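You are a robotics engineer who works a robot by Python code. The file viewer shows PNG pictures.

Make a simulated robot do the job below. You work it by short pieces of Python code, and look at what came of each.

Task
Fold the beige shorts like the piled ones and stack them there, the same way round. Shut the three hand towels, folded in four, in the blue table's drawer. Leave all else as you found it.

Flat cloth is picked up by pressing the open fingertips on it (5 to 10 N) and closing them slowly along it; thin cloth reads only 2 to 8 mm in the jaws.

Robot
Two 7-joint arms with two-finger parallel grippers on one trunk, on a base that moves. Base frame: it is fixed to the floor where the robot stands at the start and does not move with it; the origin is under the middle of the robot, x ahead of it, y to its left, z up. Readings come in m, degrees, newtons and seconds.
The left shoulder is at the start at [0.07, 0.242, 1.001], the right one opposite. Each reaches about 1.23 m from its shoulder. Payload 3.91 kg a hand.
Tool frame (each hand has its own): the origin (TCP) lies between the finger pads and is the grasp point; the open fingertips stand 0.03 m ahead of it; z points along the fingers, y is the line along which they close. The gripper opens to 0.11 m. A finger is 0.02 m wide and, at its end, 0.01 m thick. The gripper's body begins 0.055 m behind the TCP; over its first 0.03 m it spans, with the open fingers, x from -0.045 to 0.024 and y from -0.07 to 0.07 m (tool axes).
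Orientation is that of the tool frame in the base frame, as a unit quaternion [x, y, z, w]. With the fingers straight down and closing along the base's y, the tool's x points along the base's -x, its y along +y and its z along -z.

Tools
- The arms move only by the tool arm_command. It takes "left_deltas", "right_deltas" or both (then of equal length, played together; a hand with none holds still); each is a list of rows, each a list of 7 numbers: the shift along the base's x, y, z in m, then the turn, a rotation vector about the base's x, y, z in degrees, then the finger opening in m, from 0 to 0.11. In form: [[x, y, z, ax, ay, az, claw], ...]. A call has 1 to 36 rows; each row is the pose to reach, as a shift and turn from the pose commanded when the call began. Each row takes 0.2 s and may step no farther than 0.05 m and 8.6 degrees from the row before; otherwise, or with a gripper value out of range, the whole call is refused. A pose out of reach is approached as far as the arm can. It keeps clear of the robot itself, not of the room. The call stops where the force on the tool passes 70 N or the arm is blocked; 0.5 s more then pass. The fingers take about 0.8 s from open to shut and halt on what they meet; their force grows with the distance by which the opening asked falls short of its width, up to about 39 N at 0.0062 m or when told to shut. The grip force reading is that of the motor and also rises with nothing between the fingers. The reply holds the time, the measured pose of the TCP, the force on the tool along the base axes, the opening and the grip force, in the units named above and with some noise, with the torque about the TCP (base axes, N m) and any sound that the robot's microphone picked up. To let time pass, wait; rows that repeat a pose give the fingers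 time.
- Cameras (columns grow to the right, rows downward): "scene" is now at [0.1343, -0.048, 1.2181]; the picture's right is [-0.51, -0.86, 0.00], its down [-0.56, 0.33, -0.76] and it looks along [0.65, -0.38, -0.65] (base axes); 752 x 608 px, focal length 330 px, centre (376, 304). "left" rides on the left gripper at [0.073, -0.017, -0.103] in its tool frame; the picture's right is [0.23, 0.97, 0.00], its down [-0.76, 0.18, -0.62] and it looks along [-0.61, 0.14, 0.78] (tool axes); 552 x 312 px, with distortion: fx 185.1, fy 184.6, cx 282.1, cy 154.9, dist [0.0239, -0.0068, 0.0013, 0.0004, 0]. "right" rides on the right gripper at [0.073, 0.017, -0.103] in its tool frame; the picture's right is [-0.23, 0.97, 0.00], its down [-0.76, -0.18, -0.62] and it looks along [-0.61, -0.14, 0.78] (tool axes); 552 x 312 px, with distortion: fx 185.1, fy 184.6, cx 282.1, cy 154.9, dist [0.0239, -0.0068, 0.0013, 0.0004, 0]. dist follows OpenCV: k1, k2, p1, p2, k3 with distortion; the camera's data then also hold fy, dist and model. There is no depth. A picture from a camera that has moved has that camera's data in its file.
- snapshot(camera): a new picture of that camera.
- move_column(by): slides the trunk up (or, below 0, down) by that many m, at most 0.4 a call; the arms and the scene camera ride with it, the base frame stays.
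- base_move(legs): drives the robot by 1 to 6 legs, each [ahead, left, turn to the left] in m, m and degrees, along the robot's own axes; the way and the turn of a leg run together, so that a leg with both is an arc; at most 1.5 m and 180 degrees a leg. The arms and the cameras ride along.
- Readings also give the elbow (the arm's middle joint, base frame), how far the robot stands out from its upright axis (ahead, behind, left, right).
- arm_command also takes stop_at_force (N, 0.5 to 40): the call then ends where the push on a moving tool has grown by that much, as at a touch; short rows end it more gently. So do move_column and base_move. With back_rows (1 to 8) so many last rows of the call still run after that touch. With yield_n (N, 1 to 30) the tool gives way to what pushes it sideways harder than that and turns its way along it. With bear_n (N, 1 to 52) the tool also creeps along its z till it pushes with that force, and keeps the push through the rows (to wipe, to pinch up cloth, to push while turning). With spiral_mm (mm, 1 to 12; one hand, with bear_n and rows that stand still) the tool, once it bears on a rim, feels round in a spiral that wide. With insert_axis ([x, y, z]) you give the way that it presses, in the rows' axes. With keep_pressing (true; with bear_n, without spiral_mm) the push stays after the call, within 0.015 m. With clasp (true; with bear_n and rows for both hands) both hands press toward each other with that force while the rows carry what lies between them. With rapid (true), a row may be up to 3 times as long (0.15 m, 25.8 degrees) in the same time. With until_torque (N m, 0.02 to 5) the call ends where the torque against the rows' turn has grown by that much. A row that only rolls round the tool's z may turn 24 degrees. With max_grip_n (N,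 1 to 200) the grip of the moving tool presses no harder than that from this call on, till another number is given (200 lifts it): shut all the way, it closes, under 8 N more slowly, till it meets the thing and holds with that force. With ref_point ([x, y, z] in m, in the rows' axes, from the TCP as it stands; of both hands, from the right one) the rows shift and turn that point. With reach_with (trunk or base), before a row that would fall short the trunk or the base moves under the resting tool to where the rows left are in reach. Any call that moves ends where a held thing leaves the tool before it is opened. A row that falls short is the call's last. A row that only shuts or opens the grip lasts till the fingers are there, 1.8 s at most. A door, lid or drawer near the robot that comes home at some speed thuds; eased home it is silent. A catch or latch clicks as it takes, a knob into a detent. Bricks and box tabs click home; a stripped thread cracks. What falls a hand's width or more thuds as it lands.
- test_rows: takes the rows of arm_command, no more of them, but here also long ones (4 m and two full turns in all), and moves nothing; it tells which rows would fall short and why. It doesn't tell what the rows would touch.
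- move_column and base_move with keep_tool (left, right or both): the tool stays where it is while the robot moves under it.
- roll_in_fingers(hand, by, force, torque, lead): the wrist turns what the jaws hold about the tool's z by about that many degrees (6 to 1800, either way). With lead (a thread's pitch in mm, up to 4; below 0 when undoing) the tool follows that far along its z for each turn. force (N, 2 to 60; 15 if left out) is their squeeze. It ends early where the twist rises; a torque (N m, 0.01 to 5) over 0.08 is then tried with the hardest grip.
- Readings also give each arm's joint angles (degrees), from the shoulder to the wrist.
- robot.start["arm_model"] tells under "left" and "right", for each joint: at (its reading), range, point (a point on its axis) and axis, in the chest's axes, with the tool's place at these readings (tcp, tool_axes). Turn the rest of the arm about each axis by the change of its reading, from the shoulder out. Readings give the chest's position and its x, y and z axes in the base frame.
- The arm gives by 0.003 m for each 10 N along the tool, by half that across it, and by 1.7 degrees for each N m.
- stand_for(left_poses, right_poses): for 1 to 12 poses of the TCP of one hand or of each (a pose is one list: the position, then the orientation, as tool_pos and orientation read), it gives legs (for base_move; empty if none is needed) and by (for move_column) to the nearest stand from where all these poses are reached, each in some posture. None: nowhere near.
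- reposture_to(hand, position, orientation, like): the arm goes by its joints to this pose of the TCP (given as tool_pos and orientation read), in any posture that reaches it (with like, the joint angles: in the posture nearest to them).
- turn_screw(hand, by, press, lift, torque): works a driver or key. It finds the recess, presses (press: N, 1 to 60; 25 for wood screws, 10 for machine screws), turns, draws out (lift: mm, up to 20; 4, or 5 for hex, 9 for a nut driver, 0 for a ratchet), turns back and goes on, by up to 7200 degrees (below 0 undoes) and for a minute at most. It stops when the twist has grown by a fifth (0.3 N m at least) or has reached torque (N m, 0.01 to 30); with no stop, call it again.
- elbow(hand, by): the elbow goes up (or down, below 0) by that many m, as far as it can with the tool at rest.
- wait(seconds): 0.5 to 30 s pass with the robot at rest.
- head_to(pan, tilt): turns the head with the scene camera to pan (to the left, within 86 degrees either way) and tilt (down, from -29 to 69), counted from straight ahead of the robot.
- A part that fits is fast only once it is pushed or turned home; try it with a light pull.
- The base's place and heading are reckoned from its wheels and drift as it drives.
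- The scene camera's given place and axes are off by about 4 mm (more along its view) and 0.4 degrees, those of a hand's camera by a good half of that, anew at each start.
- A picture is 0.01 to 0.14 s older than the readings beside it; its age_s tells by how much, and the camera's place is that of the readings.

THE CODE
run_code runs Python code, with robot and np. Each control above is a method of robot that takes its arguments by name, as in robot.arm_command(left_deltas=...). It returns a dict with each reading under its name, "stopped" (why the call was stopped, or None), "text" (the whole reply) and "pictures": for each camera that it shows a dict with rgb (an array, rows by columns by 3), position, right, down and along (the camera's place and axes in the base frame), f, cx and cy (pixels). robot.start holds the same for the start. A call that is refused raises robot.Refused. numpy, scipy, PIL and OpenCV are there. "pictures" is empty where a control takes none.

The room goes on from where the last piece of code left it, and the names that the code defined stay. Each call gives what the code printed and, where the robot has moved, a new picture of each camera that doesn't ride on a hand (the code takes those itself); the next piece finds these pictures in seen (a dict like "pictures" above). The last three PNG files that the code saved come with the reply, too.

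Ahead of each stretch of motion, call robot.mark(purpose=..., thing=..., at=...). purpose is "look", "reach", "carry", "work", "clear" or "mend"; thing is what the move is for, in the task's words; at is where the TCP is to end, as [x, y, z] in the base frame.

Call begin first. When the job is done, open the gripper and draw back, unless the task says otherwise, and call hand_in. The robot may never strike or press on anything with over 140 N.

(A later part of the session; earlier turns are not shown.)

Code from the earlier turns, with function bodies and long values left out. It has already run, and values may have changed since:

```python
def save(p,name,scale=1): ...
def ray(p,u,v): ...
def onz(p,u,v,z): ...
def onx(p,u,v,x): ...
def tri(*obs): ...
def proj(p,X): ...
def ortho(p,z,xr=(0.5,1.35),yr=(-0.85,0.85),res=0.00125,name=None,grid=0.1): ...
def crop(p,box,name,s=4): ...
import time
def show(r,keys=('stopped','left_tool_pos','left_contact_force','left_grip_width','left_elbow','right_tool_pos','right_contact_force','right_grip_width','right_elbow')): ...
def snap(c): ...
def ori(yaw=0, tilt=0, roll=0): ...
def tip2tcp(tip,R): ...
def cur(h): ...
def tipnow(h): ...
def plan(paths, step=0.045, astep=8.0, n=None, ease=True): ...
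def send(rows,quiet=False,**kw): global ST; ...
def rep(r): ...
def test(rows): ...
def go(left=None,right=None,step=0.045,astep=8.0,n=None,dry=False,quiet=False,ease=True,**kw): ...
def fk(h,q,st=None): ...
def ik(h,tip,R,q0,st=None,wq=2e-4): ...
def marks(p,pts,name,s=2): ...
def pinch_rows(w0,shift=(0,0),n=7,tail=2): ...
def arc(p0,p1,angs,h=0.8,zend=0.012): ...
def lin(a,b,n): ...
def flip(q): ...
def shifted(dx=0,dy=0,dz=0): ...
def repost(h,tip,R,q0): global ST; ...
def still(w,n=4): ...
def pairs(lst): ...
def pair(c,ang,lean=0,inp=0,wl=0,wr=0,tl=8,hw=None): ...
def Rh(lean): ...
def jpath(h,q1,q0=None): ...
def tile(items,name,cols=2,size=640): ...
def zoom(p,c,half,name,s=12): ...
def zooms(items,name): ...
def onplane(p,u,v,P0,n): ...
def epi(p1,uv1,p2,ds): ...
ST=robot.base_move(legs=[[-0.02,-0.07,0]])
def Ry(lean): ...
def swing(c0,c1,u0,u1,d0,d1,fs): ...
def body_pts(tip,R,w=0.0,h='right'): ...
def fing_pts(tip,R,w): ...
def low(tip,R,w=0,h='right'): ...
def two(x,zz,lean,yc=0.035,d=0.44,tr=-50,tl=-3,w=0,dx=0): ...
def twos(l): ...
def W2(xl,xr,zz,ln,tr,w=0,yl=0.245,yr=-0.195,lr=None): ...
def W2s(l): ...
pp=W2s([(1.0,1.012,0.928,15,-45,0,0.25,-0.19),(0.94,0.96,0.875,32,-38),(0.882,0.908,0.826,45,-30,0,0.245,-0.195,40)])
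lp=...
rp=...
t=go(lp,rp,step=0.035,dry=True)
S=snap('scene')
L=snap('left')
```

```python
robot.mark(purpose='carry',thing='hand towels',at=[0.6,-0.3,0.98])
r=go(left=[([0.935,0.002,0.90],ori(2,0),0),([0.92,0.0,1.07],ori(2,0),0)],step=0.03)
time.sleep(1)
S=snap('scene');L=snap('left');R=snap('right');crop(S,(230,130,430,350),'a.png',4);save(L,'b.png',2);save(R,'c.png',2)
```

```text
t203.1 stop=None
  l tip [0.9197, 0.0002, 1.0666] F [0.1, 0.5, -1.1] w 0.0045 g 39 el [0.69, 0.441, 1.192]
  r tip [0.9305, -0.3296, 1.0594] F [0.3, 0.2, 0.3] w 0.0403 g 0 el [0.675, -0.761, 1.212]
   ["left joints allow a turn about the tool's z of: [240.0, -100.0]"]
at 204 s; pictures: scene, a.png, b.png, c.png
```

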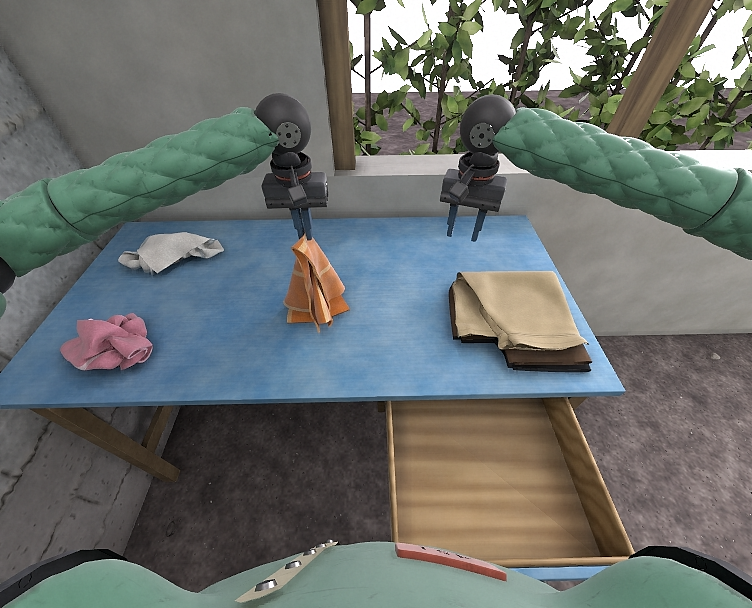

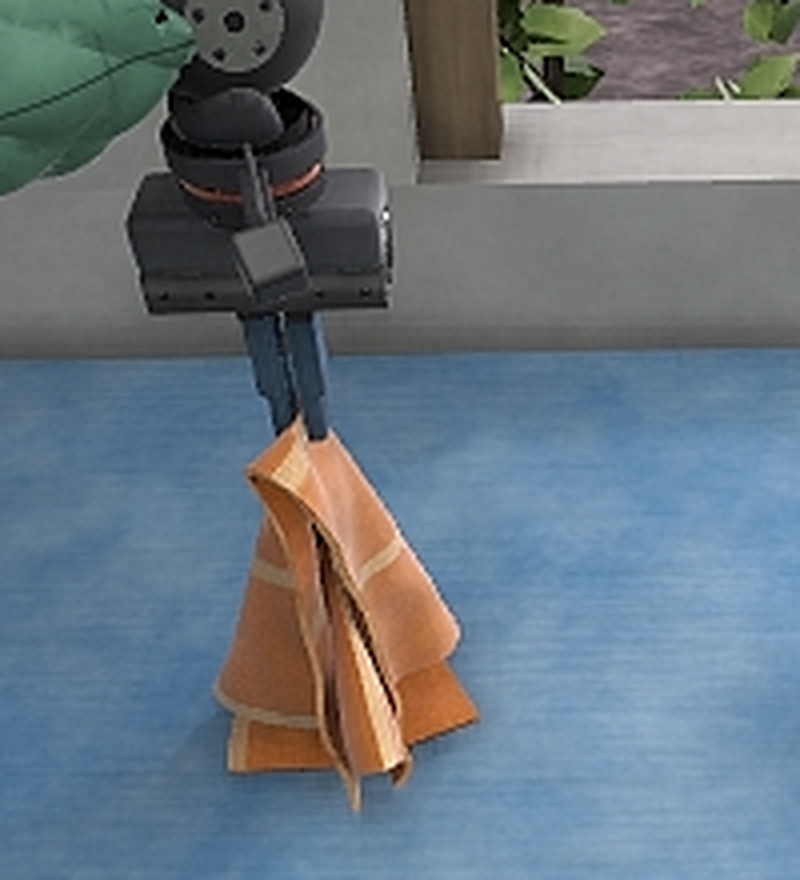

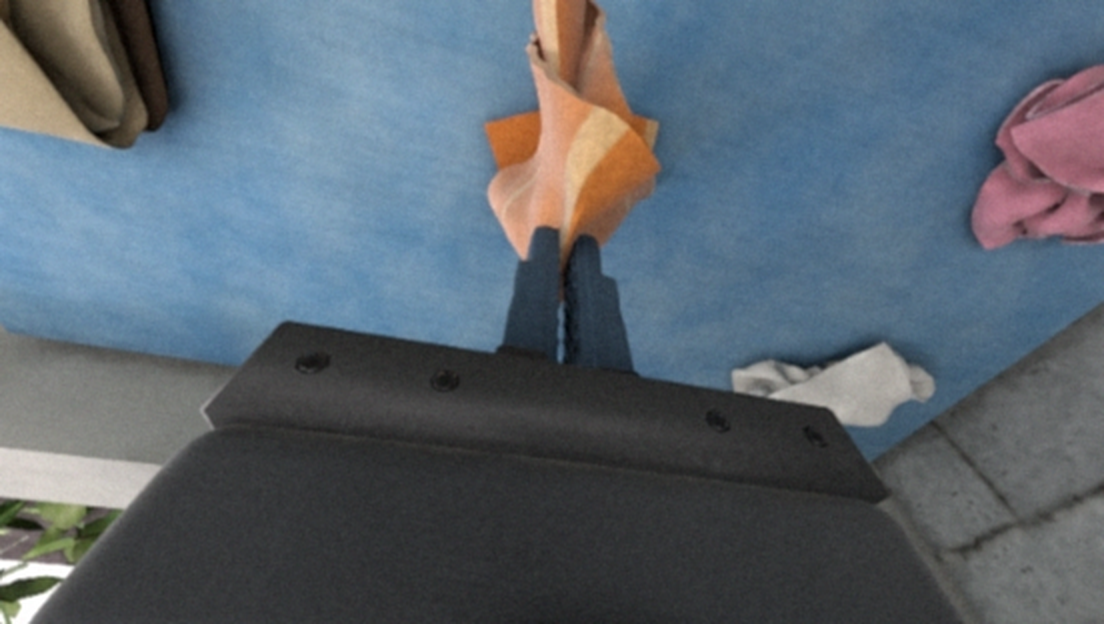

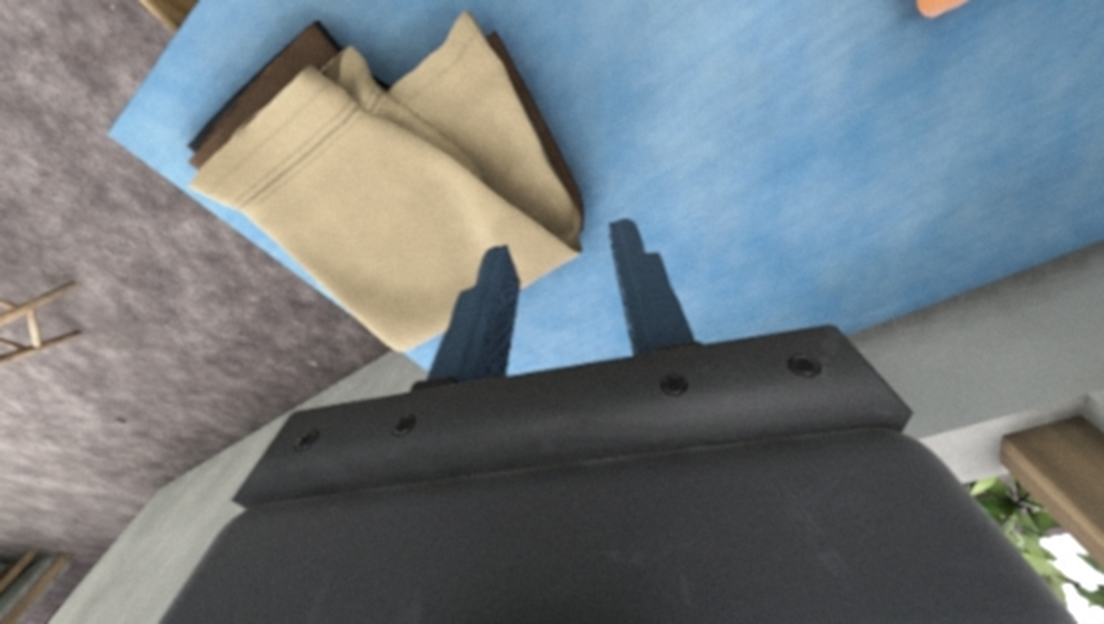

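```python
robot.mark(purpose='mend',thing='hand towels',at=[1.15,0.0,0.89])
lp=[([1.0,0.0,1.03],ori(2,0),0),([1.15,0.0,0.88],ori(2,10),0)]
t=go(lp,step=0.03,dry=True)
if 'every row' in t['text']:
    r=go(lp,step=0.03)
    S=snap('scene');ortho(S,0.805,xr=(0.75,1.25),yr=(-0.25,0.25),res=0.0005,name='a.png',grid=0.05)
    L=snap('left');save(L,'b.png',2)
```

```text
11 rows
TEST every row is in reach
t206.8 stop=None
  l tip [1.1496, -0.0006, 0.8788] F [-0.3, 0.3, -0.1] w 0.0045 g 39 el [0.738, 0.344, 1.123]
  r tip [0.9308, -0.33, 1.0589] F [-0.2, 0.2, 0.2] w 0.0403 g 0 el [0.675, -0.761, 1.211]
   ["left joints allow a turn about the tool's z of: [220.0, -170.0]"]
at 207 s; pictures: scene, a.png, b.png
```

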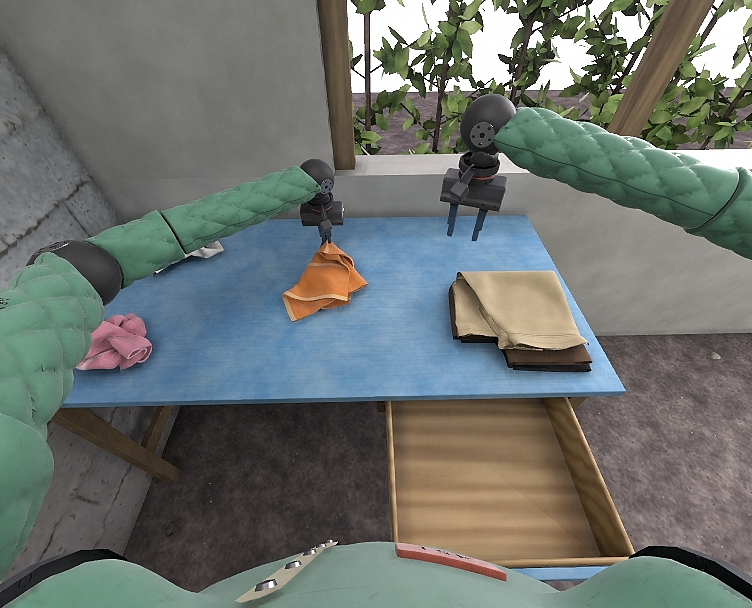

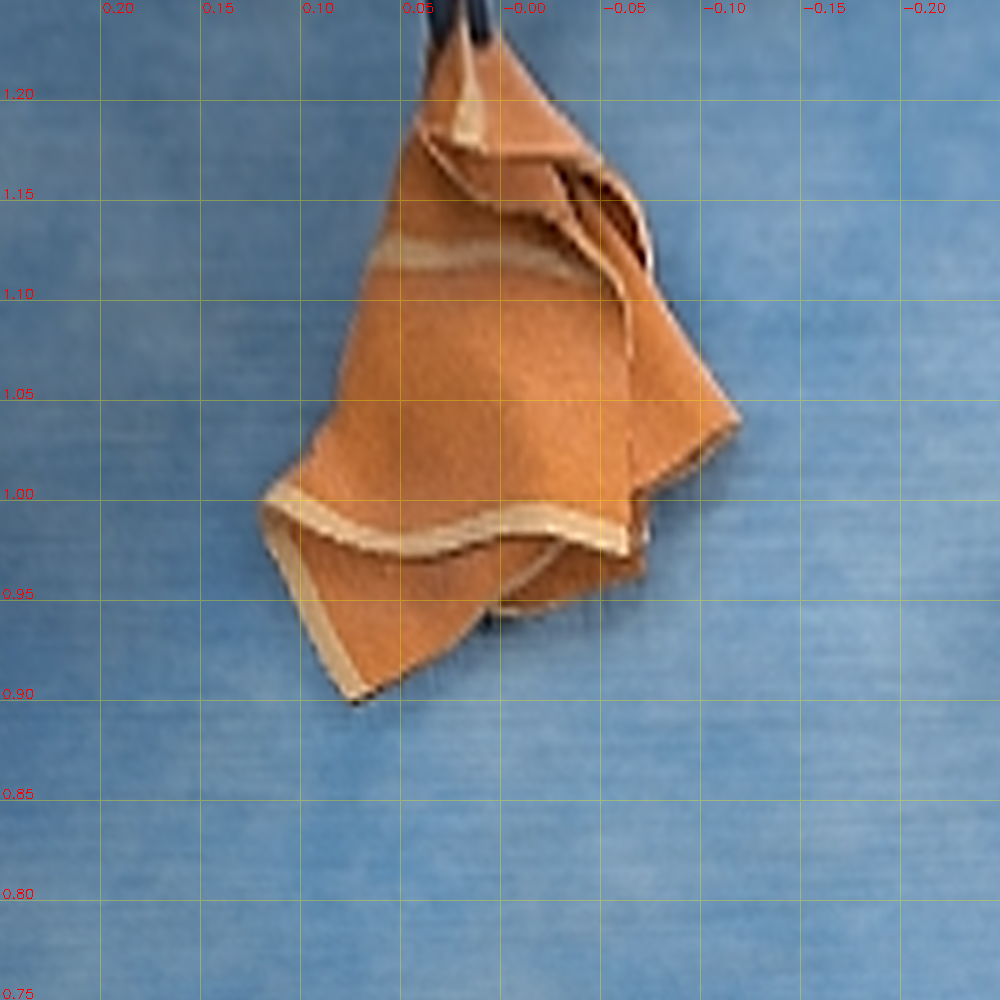

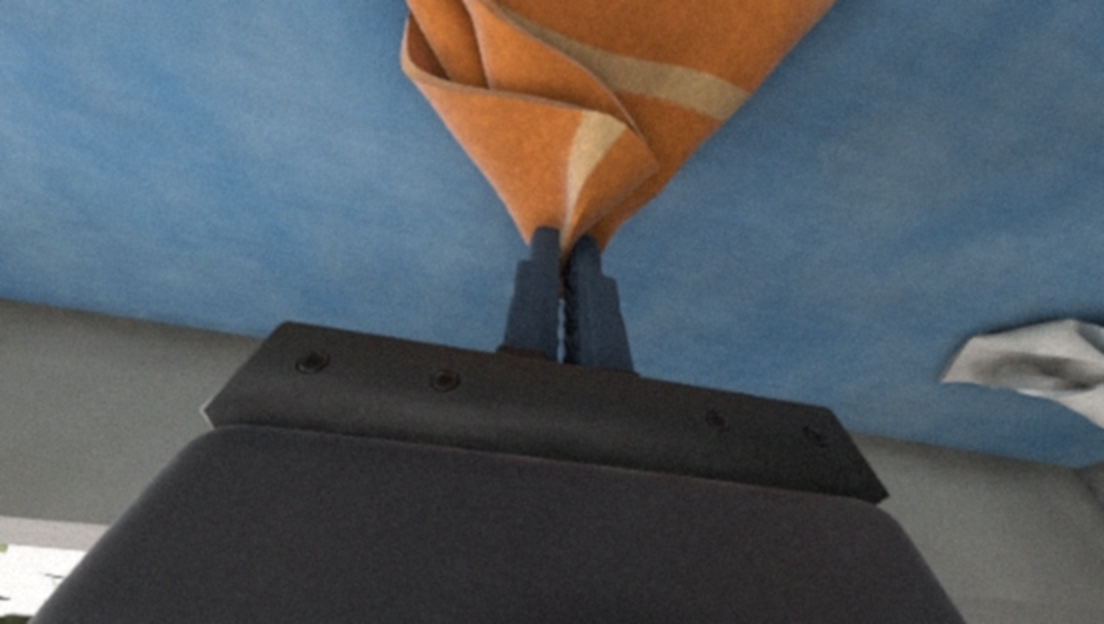

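```python
r=go(left=[([1.165,0.0,0.85],ori(2,12),0)],n=2,quiet=True)
r=send({'left':still(0.04,1)},quiet=True)
lp=[([1.15,0.02,0.92],ori(0,5),0.04),([1.0,0.08,0.93],ori(-10,0),0.045),([0.915,0.065,0.87],ori(-20,0),0.045)]
rp=[([0.92,-0.28,1.02],ori(0,5),0.045),([0.91,-0.21,0.96],ori(25,10),0.045),([0.90,-0.15,0.90],ori(45,15),0.045)]
t=go(lp,rp,step=0.04,dry=True)
if 'every row' in t['text']:
    r=go(lp,rp,step=0.04)
    S=snap('scene');ortho(S,0.805,xr=(0.8,1.25),yr=(-0.22,0.2),res=0.0005,name='a.png',grid=0.05)
    L=snap('left');R=snap('right');save(L,'b.png',2);save(R,'c.png',2)
```

```text
11 rows
TEST every row is in reach
t211.8 stop=None
  l tip [0.9154, 0.0658, 0.8705] F [0.1, 0.4, -0.2] w 0.0445 g 0 el [0.629, 0.482, 1.127]
  r tip [0.9003, -0.1492, 0.9008] F [0.2, -0.1, 0.3] w 0.0443 g 0 el [0.722, -0.675, 1.132]
   ["left joints allow a turn about the tool's z of: [210.0, -140.0]", "right joints allow a turn about the tool's z of: [170.0, -220.0]"]
at 212 s; pictures: scene, a.png, b.png, c.png
```

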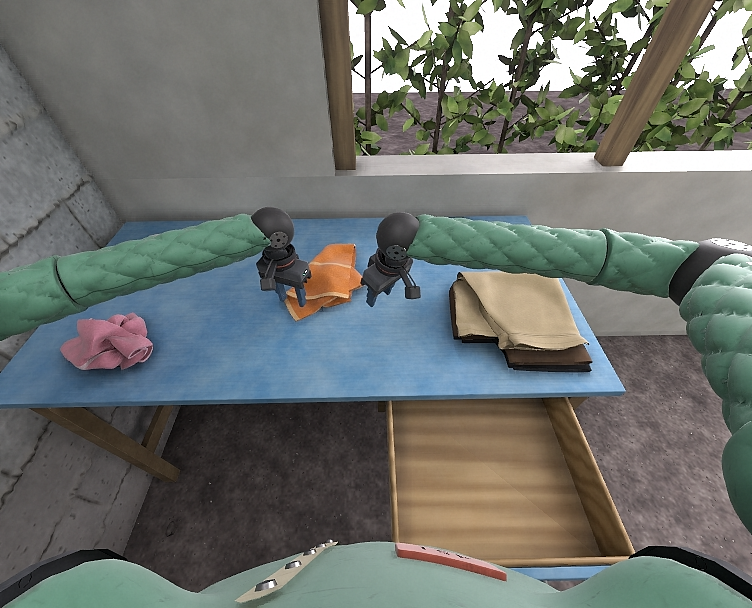

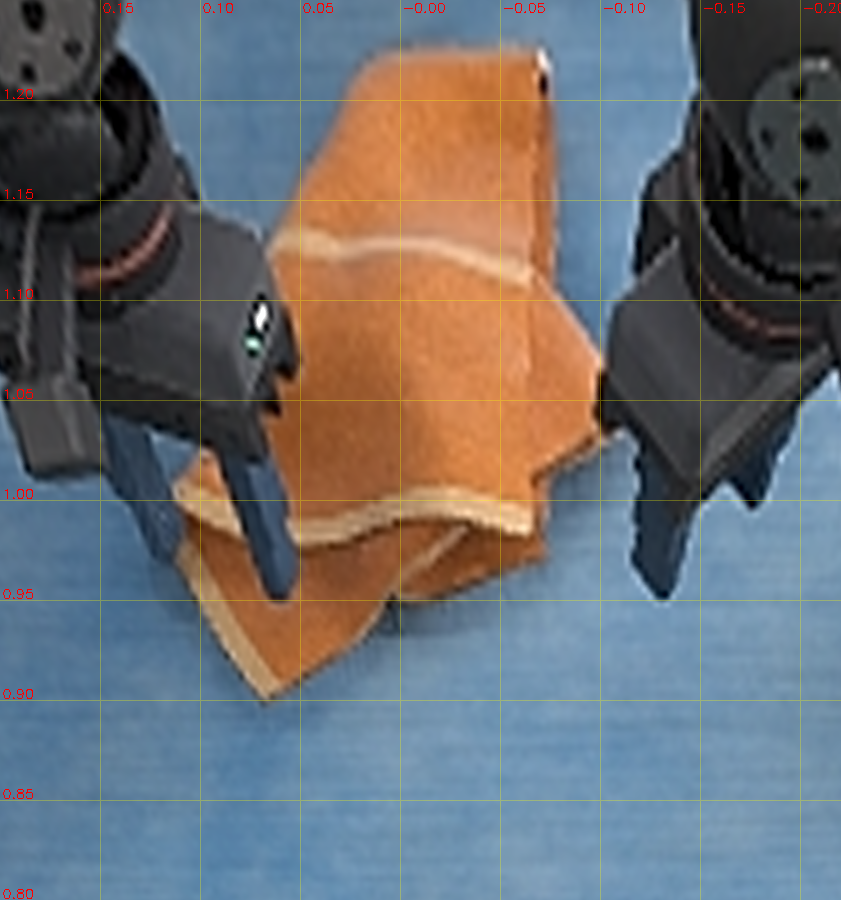

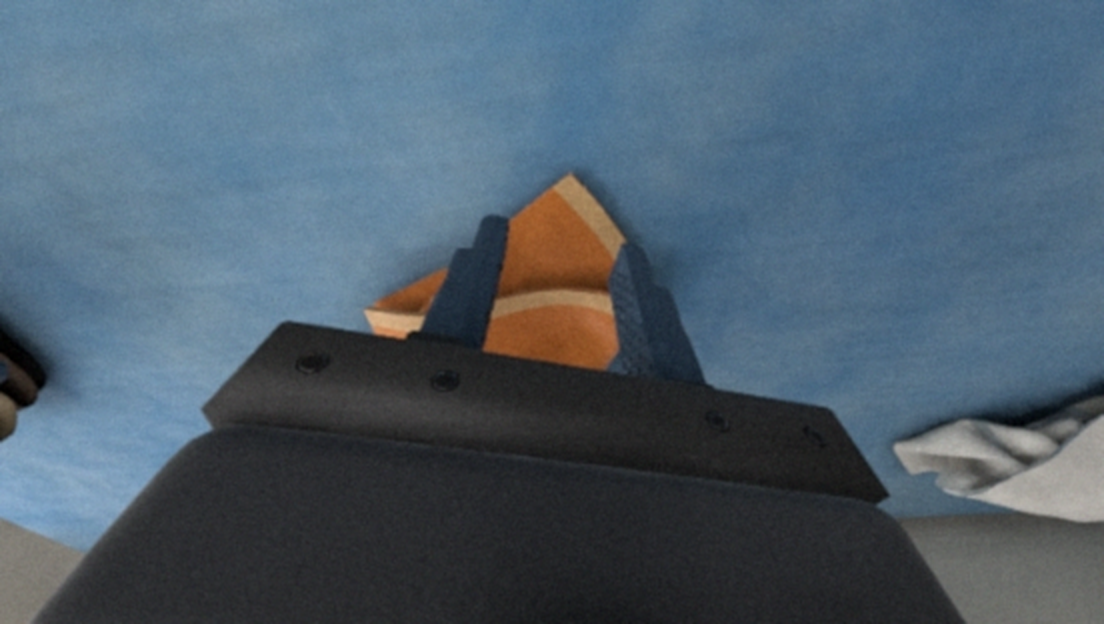

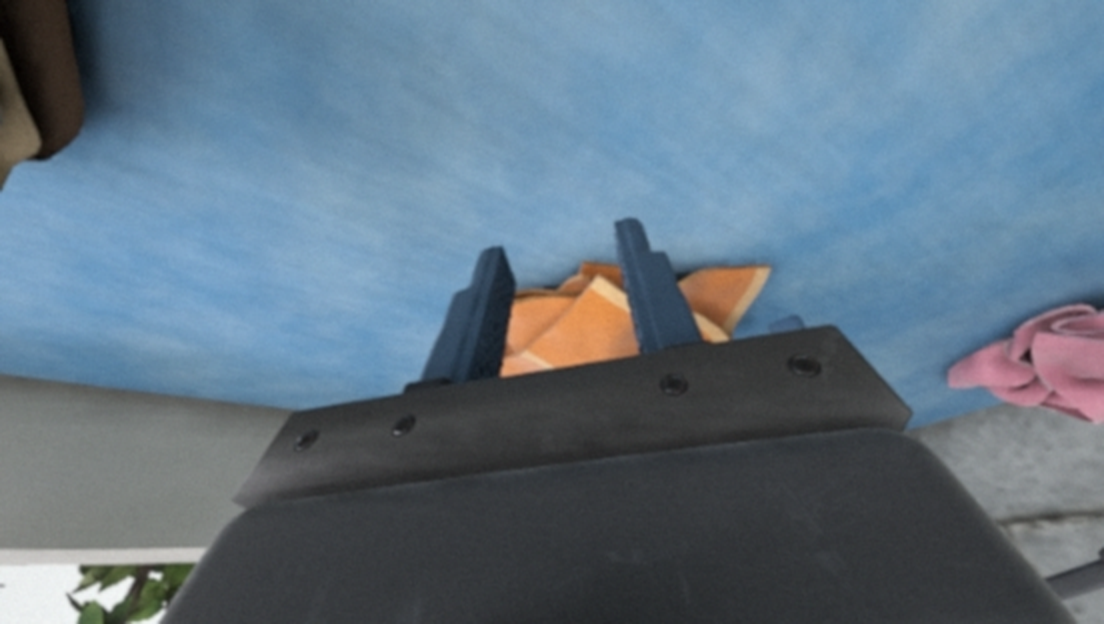

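```python
Cc=onz(L,571/2,174/2,0.803);Ce=onz(L,512/2,216/2,0.803);Cs=onz(L,625/2,240/2,0.803);print(Cc,Ce,Cs)
e1=(Ce-Cc)/np.linalg.norm(Ce-Cc);e2=np.array([-e1[1],e1[0],0]);yaw=np.degrees(np.arctan2(e1[1],e1[0]));print(yaw)
G=Cc+0.017*e1+0.018*e2;G[2]=0.809
robot.mark(purpose='reach',thing='hand towels',at=(G+[0,0,0.025]).round(3).tolist())
r=go([(G+[0,0,0.025],ori(yaw,0,3),0.042),(G,ori(yaw,0,4),0.042)],[([0.89,-0.2,0.92],ori(45,25),0.045),([0.88,-0.24,0.94],ori(45,35),0.045)],step=0.03,quiet=True)
r=send({'left':still(0.042,4)},bear_n=7);print(r['left_ft_torque'])
L=snap('left');save(L,'a.png',2)
```

```text
[0.90778997 0.07045275 0.803     ] [0.92769522 0.03410096 0.803     ] [0.95070838 0.09856844 0.803     ]
-61.296087764511825
t215.8 stop=None
  l tip [0.9311, 0.0633, 0.8018] F [-1.1, 0.7, 6.3] w 0.0415 g 0 el [0.638, 0.468, 1.114]
  r tip [0.8787, -0.2405, 0.9401] F [0.4, -0.1, 0.2] w 0.0443 g 0 el [0.611, -0.8, 1.139]
   ["left joints allow a turn about the tool's z of: [170.0, -200.0]"]
[0.0, -0.04, -0.01]
at 216 s; pictures: scene, a.png
```

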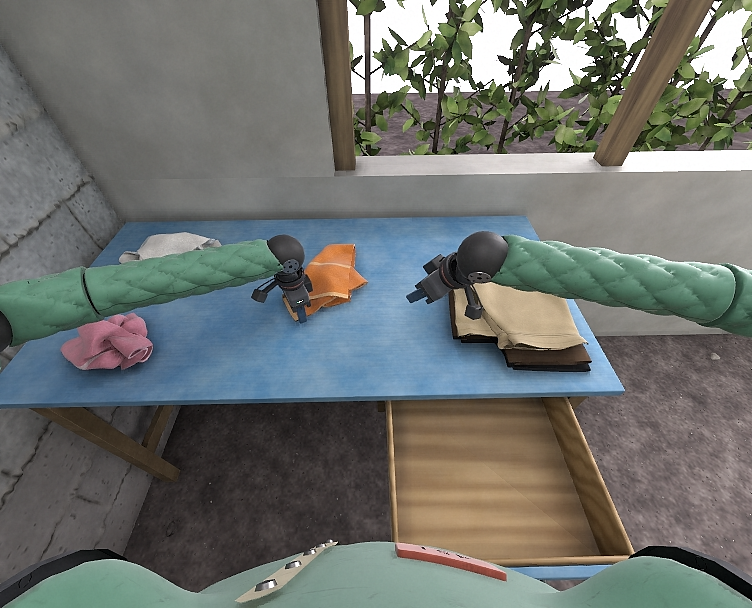

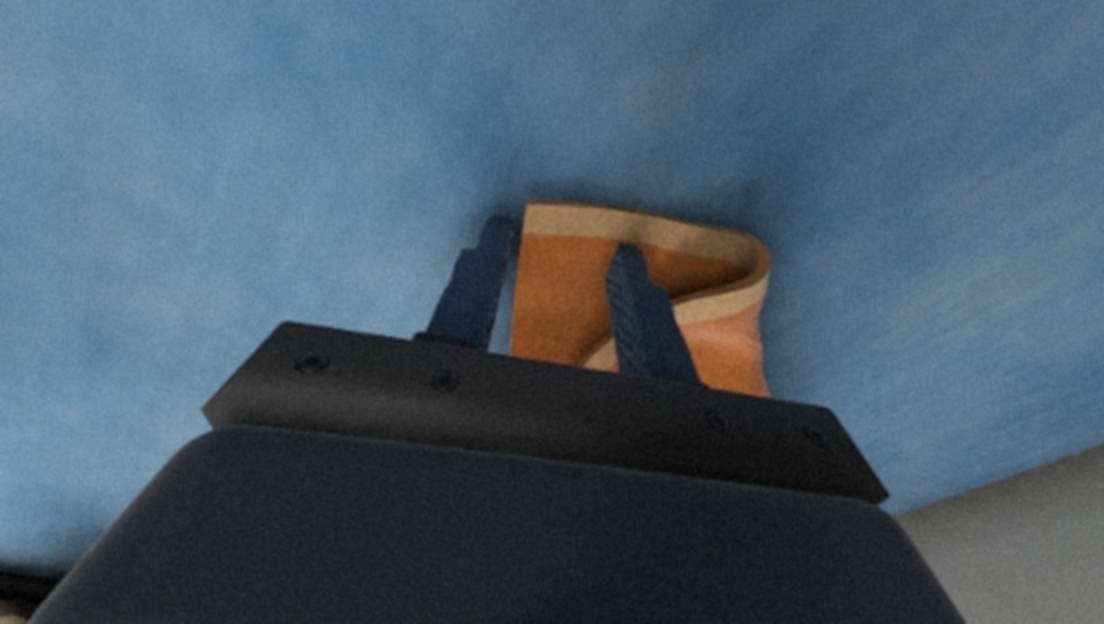

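```python
def close_rows(w0,shift=(0,0),rate=0.007):
    n=max(2,int(np.ceil((w0-0.012)/rate)));sh=np.array(shift[:2],float)
    rows=[[*(sh*(i+1)/(n+1)),0,0,0,0,w0+(0.013-w0)*(i+1)/n] for i in range(n)]
    return rows+[[*sh,0,0,0,0,0.0] for _ in range(3)]
robot.mark(purpose='work',thing='hand towels',at=(G+[0,0,0.025]).round(3).tolist())
r=send({'left':close_rows(0.042,0.008*e2)},bear_n=7)
L=snap('left');save(L,'a.png',2)
G=tipnow('left')
r=go(left=[(G+[0.0,0,0.04],ori(yaw,0,2),0),(G+[0.02,-0.01,0.12],ori(yaw,0,0),0)],step=0.035)
L=snap('left');save(L,'b.png',2);S=snap('scene');crop(S,(230,180,430,350),'c.png',4)
```

```text
t217.6 stop=None
  l tip [0.938, 0.0671, 0.8028] F [-1.5, 0.9, 6.8] w 0.0043 g 39 el [0.64, 0.467, 1.115]
  r tip [0.8788, -0.2406, 0.9399] F [0.4, -0.1, 0.3] w 0.0443 g 0 el [0.611, -0.8, 1.139]
   ["left joints allow a turn about the tool's z of: [170.0, -200.0]"]
t219.6 stop=None
  l tip [0.9592, 0.0571, 0.9188] F [0.1, 0.3, -0.8] w 0.0043 g 39 el [0.659, 0.466, 1.16]
  r tip [0.8789, -0.2405, 0.9399] F [0.6, 0.0, 0.3] w 0.0443 g 0 el [0.611, -0.801, 1.139]
   ["left joints allow a turn about the tool's z of: [170.0, -180.0]"]
at 220 s; pictures: scene, a.png, b.png, c.png
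```

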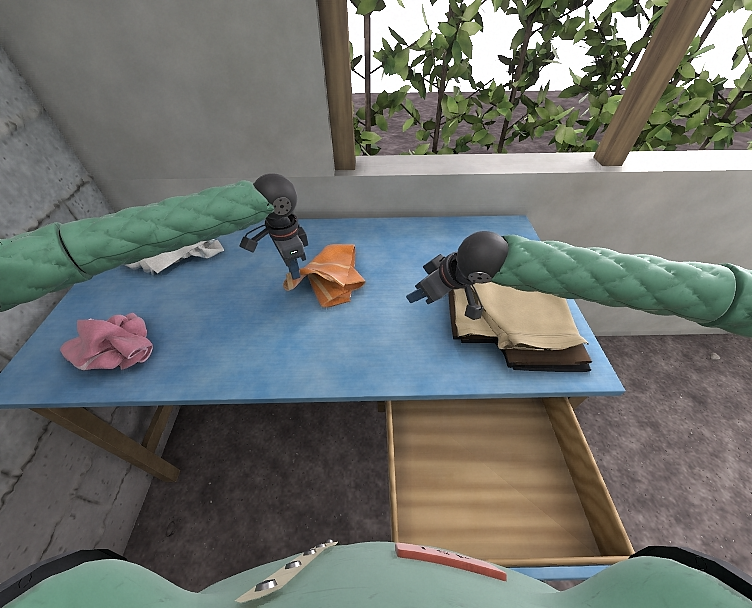

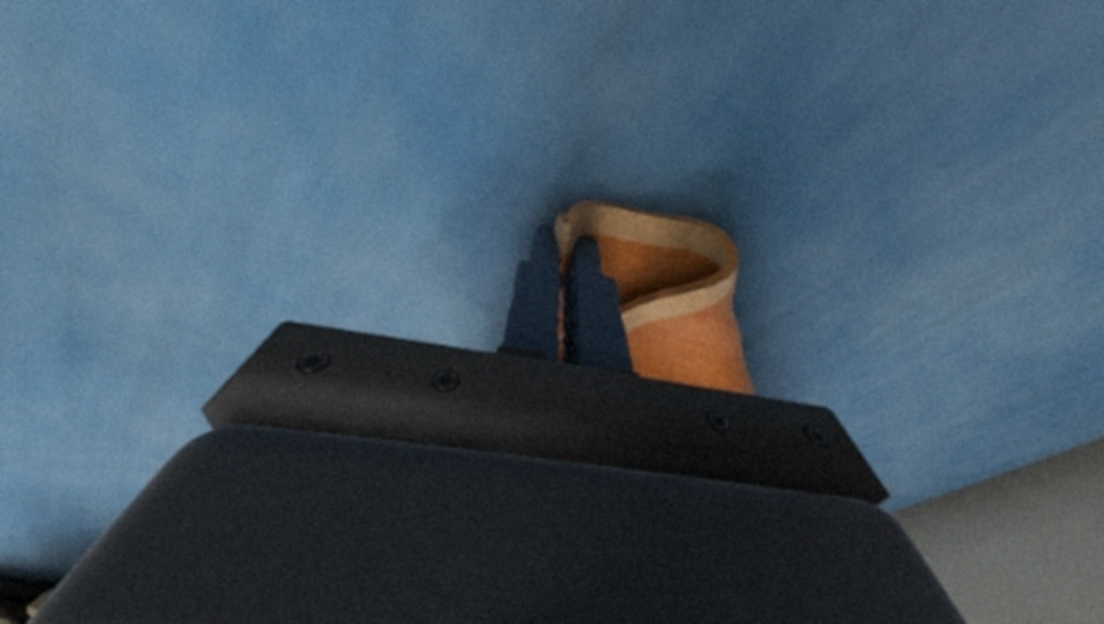

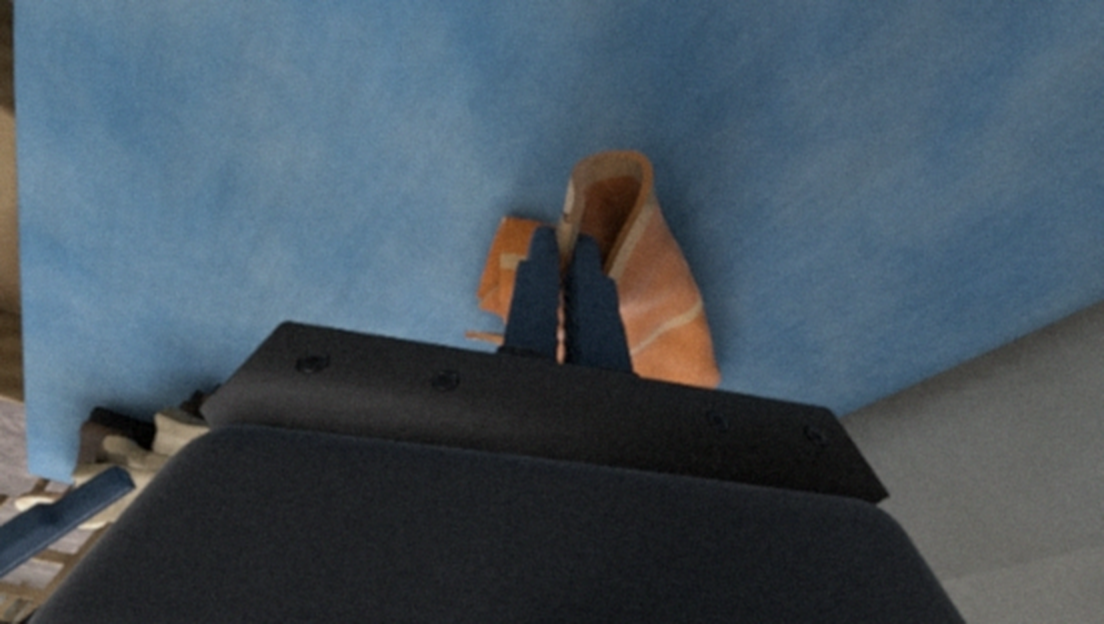

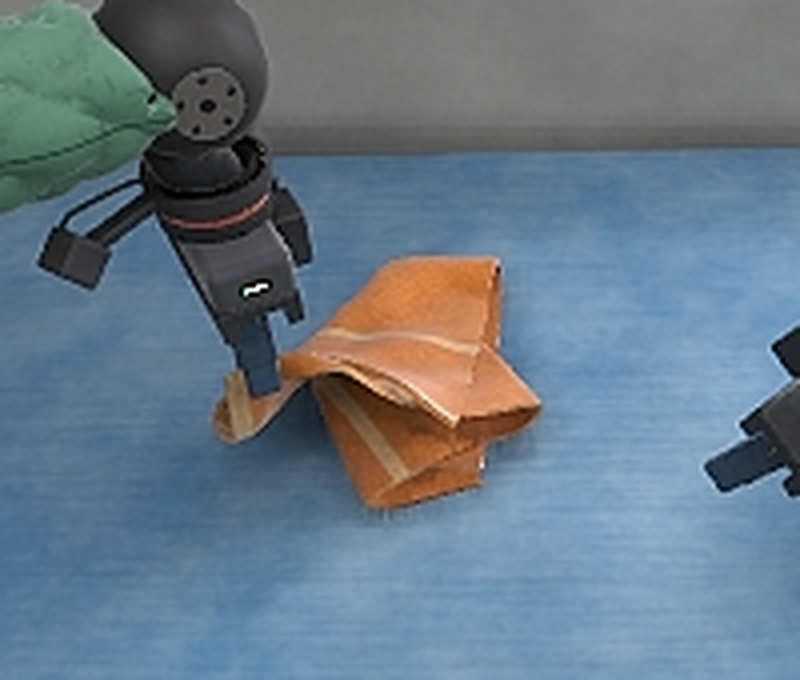

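```python
lp=[([1.0,0.0,1.1],ori(-80,-5),0),([1.0,-0.08,1.32],ori(-110,-10),0),([1.0,-0.10,1.45],ori(-130,-10),0)]
rp=[([0.87,-0.24,0.95],ori(42,45),0.045),([0.86,-0.24,0.96],ori(38,58),0.045),([0.85,-0.23,0.97],ori(35,70),0.045)]
t=go(lp,rp,step=0.04,dry=True)
if 'every row' in t['text']:
    r=go(lp,rp,step=0.04);print(ST['left_joint angles'],ST['right_joint angles'])
    time.sleep(2.5)
    S=snap('scene');L=snap('left');R=snap('right');crop(S,(250,0,470,320),'c.png',4);save(L,'a.png',2);save(R,'b.png',2)
```

```text
14 rows
TEST every row is in reach
t223.4 stop=None
  l tip [0.998, -0.1003, 1.4511] F [0.4, 0.4, -0.6] w 0.0042 g 39 el [0.702, 0.287, 1.566]
  r tip [0.8496, -0.2303, 0.97] F [1.0, -0.8, 0.1] w 0.0443 g 0 el [0.511, -0.821, 1.04]
   ["left joints allow a turn about the tool's z of: [100.0, -260.0]", "right joints allow a turn about the tool's z of: [200.0, -290.0]"]
[124.7, 24.7, -96.6, 85.7, 110.9, -104.0, -70.2] [40.8, 56.3, -69.5, 136.9, -1.4, -45.7, 63.1]
at 226 s; pictures: scene, c.png, a.png, b.png
```

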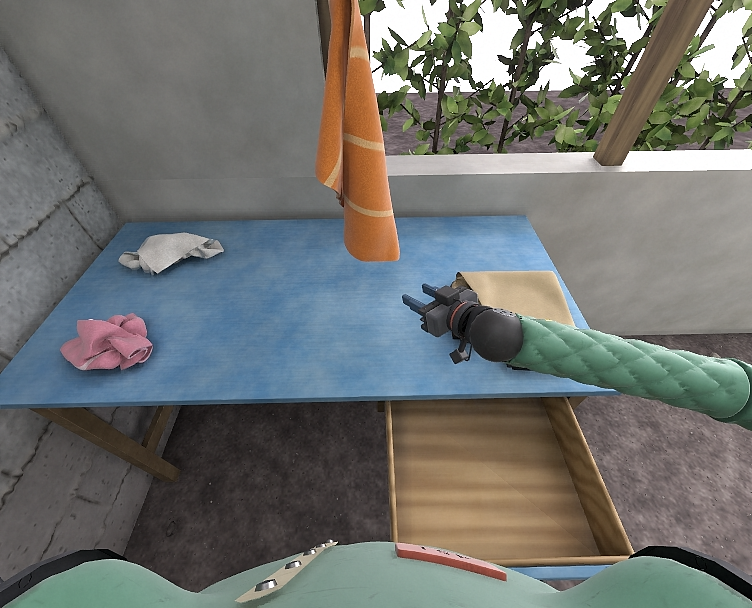

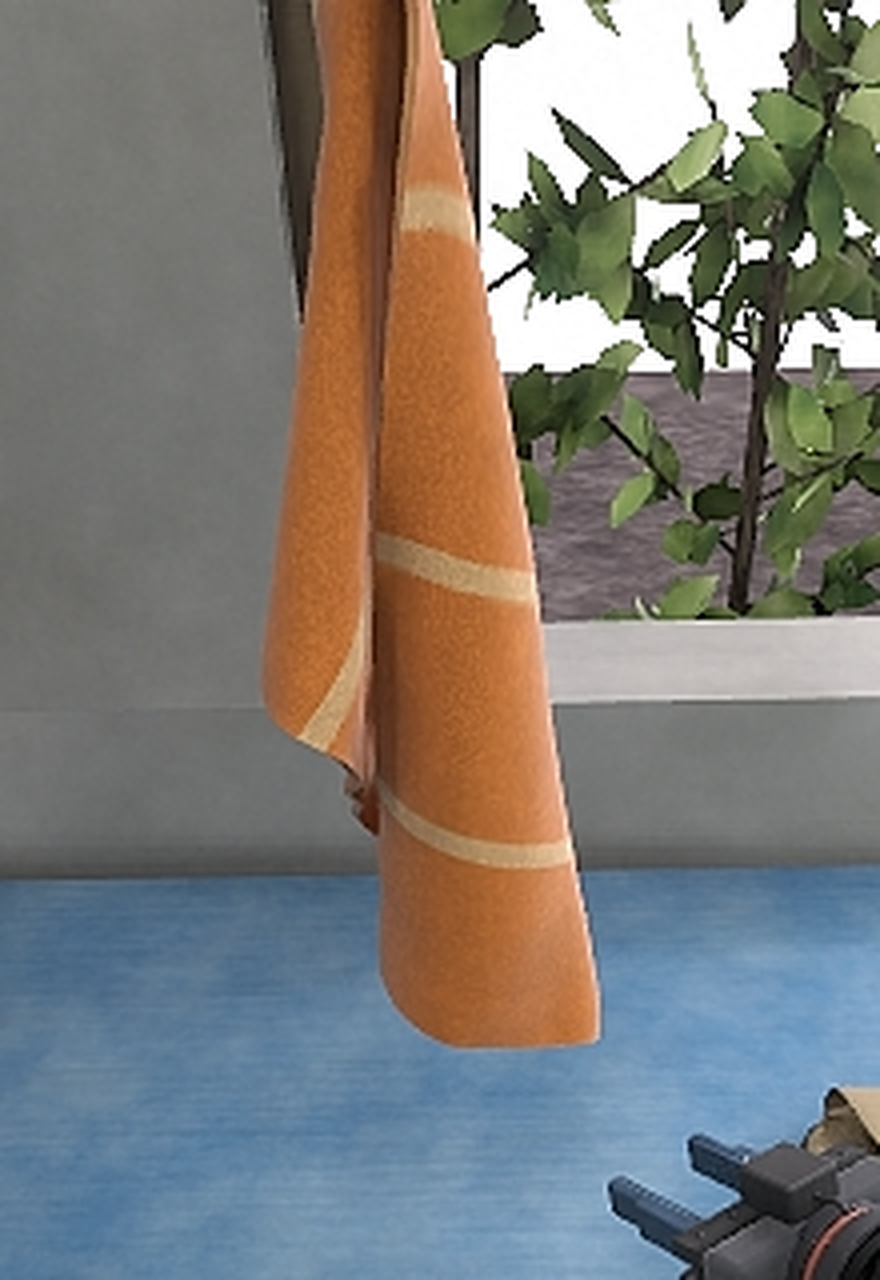

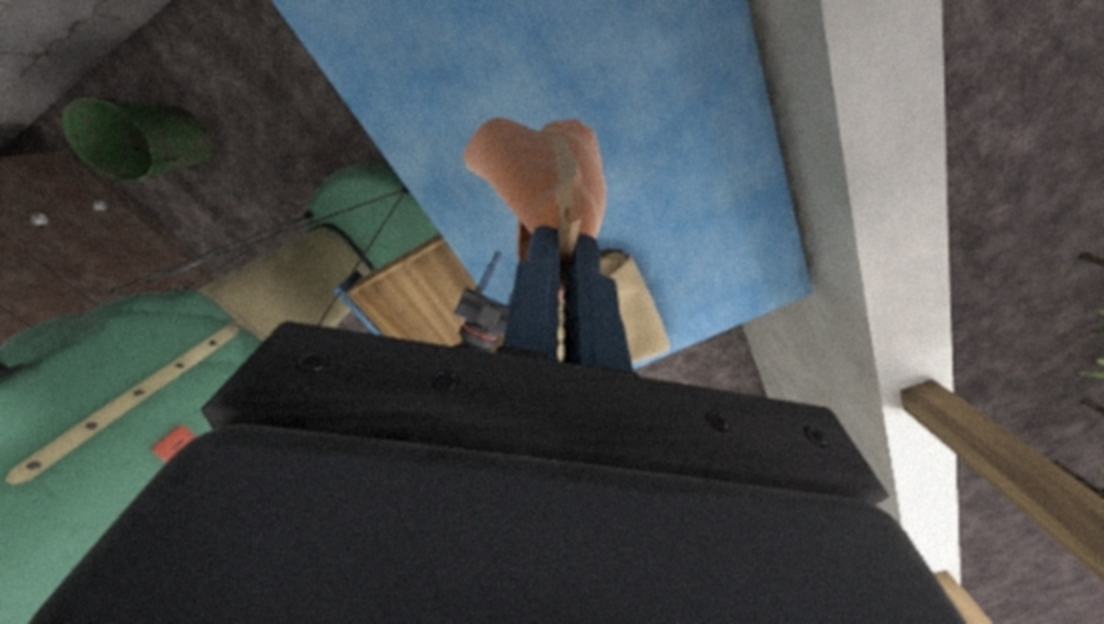

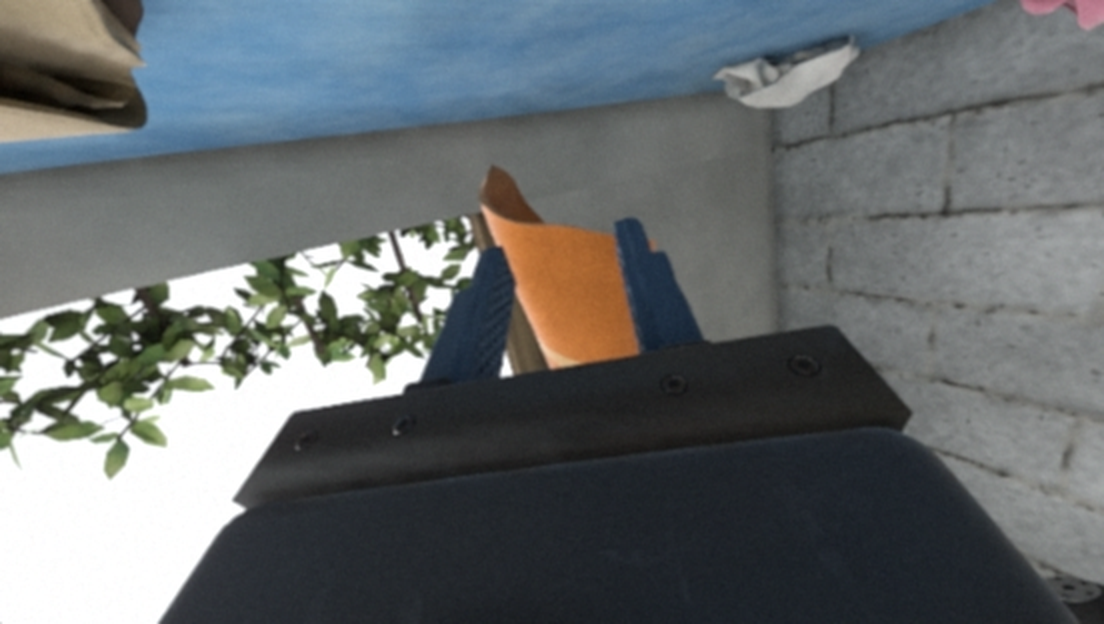

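```python
zooms([(S,(368,230),45),(R,(285,115),55)],'a.png')
for uv in [(345,244),(350,255),(363,262),(400,261)]:
    print(uv);epi(S,uv,R,np.arange(0.72,0.92,0.03))
```

```text
(345, 244)
    [ 0.92  -0.081  1.044] [348.9 145.5]
    [ 0.943 -0.078  1.025] [337.7 132.9]
    [ 0.967 -0.075  1.007] [327.7 121.5]
    [ 0.99  -0.072  0.988] [318.5 111.2]
    [ 1.014 -0.069  0.97 ] [310.2 101.7]
    [ 1.037 -0.066  0.951] [302.6  93. ]
    [ 1.061 -0.063  0.933] [295.6  85. ]
(350, 255)
    [ 0.906 -0.091  1.025] [350.4 136.9]
    [ 0.929 -0.089  1.006] [338.4 123.4]
    [ 0.952 -0.086  0.987] [327.5 111.2]
    [ 0.975 -0.084  0.967] [317.7 100.1]
    [ 0.997 -0.081  0.948] [308.7  90. ]
    [ 1.02  -0.079  0.929] [300.5  80.7]
    [ 1.043 -0.076  0.91 ] [293.   72.2]
(363, 262)
    [ 0.898 -0.119  1.013] [340.4 134.5]
    [ 0.92  -0.118  0.993] [327.4 119.8]
    [ 0.943 -0.117  0.973] [315.7 106.5]
    [ 0.965 -0.115  0.953] [305.2  94.5]
    [ 0.988 -0.114  0.934] [295.6  83.6]
    [ 1.01  -0.113  0.914] [286.8  73.5]
    [ 1.033 -0.111  0.894] [278.7  64.3]
(400, 261)
    [ 0.898 -0.199  1.015] [291.9 155.3]
    [ 0.921 -0.201  0.995] [277.7 138.1]
    [ 0.943 -0.203  0.976] [265.  122.7]
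    [ 0.966 -0.205  0.956] [253.5 108.8]
    [ 0.989 -0.207  0.936] [243.   96.1]
    [ 1.011 -0.209  0.917] [233.5  84.5]
    [ 1.034 -0.211  0.897] [224.7  73.8]
at 226 s; pictures: a.png
```

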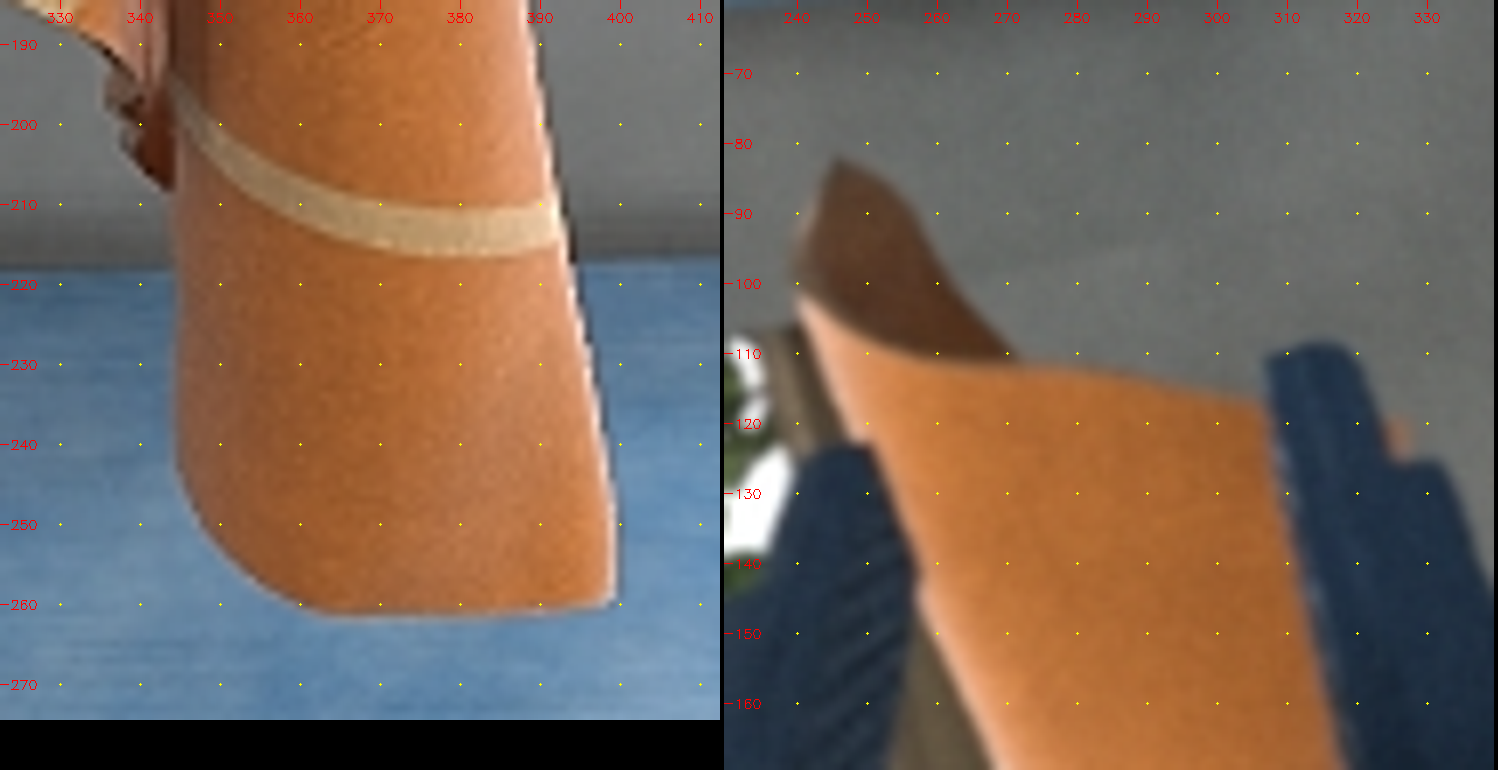

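```python
lp=[([1.0,-0.10,1.45],ori(-50,-10),0),([1.0,-0.10,1.45],ori(30,-10),0)]
rp=[([0.865,-0.205,1.0],ori(28,75),0.045),([0.89,-0.18,1.025],ori(20,80),0.045)]
t=go(lp,rp,step=0.04,dry=True)
if 'every row' in t['text']:
    r=go(lp,rp,step=0.04);print(ST['left_joint angles'],ST['right_joint angles'])
    time.sleep(2.8)
    S=snap('scene');L=snap('left');R=snap('right');crop(S,(250,0,470,320),'c.png',4);save(L,'a.png',2);save(R,'b.png',2)
```

```text
22 rows
TEST every row is in reach
t234.4 stop=None
  l tip [1.0014, -0.0988, 1.4489] F [-0.2, 0.0, -1.3] w 0.0042 g 39 el [0.66, 0.265, 1.632]
  r tip [0.8901, -0.1797, 1.0249] F [0.8, -0.8, 0.5] w 0.0443 g 0 el [0.564, -0.73, 0.963]
   ["left joints allow a turn about the tool's z of: [260.0, -110.0]", "right joints allow a turn about the tool's z of: [180.0, -310.0]"]
[134.8, 21.8, -117.7, 78.5, 140.9, -94.2, 77.5] [39.0, 42.4, -65.8, 135.1, -16.9, -64.1, 68.4]
at 237 s; pictures: scene, c.png, a.png, b.png
```

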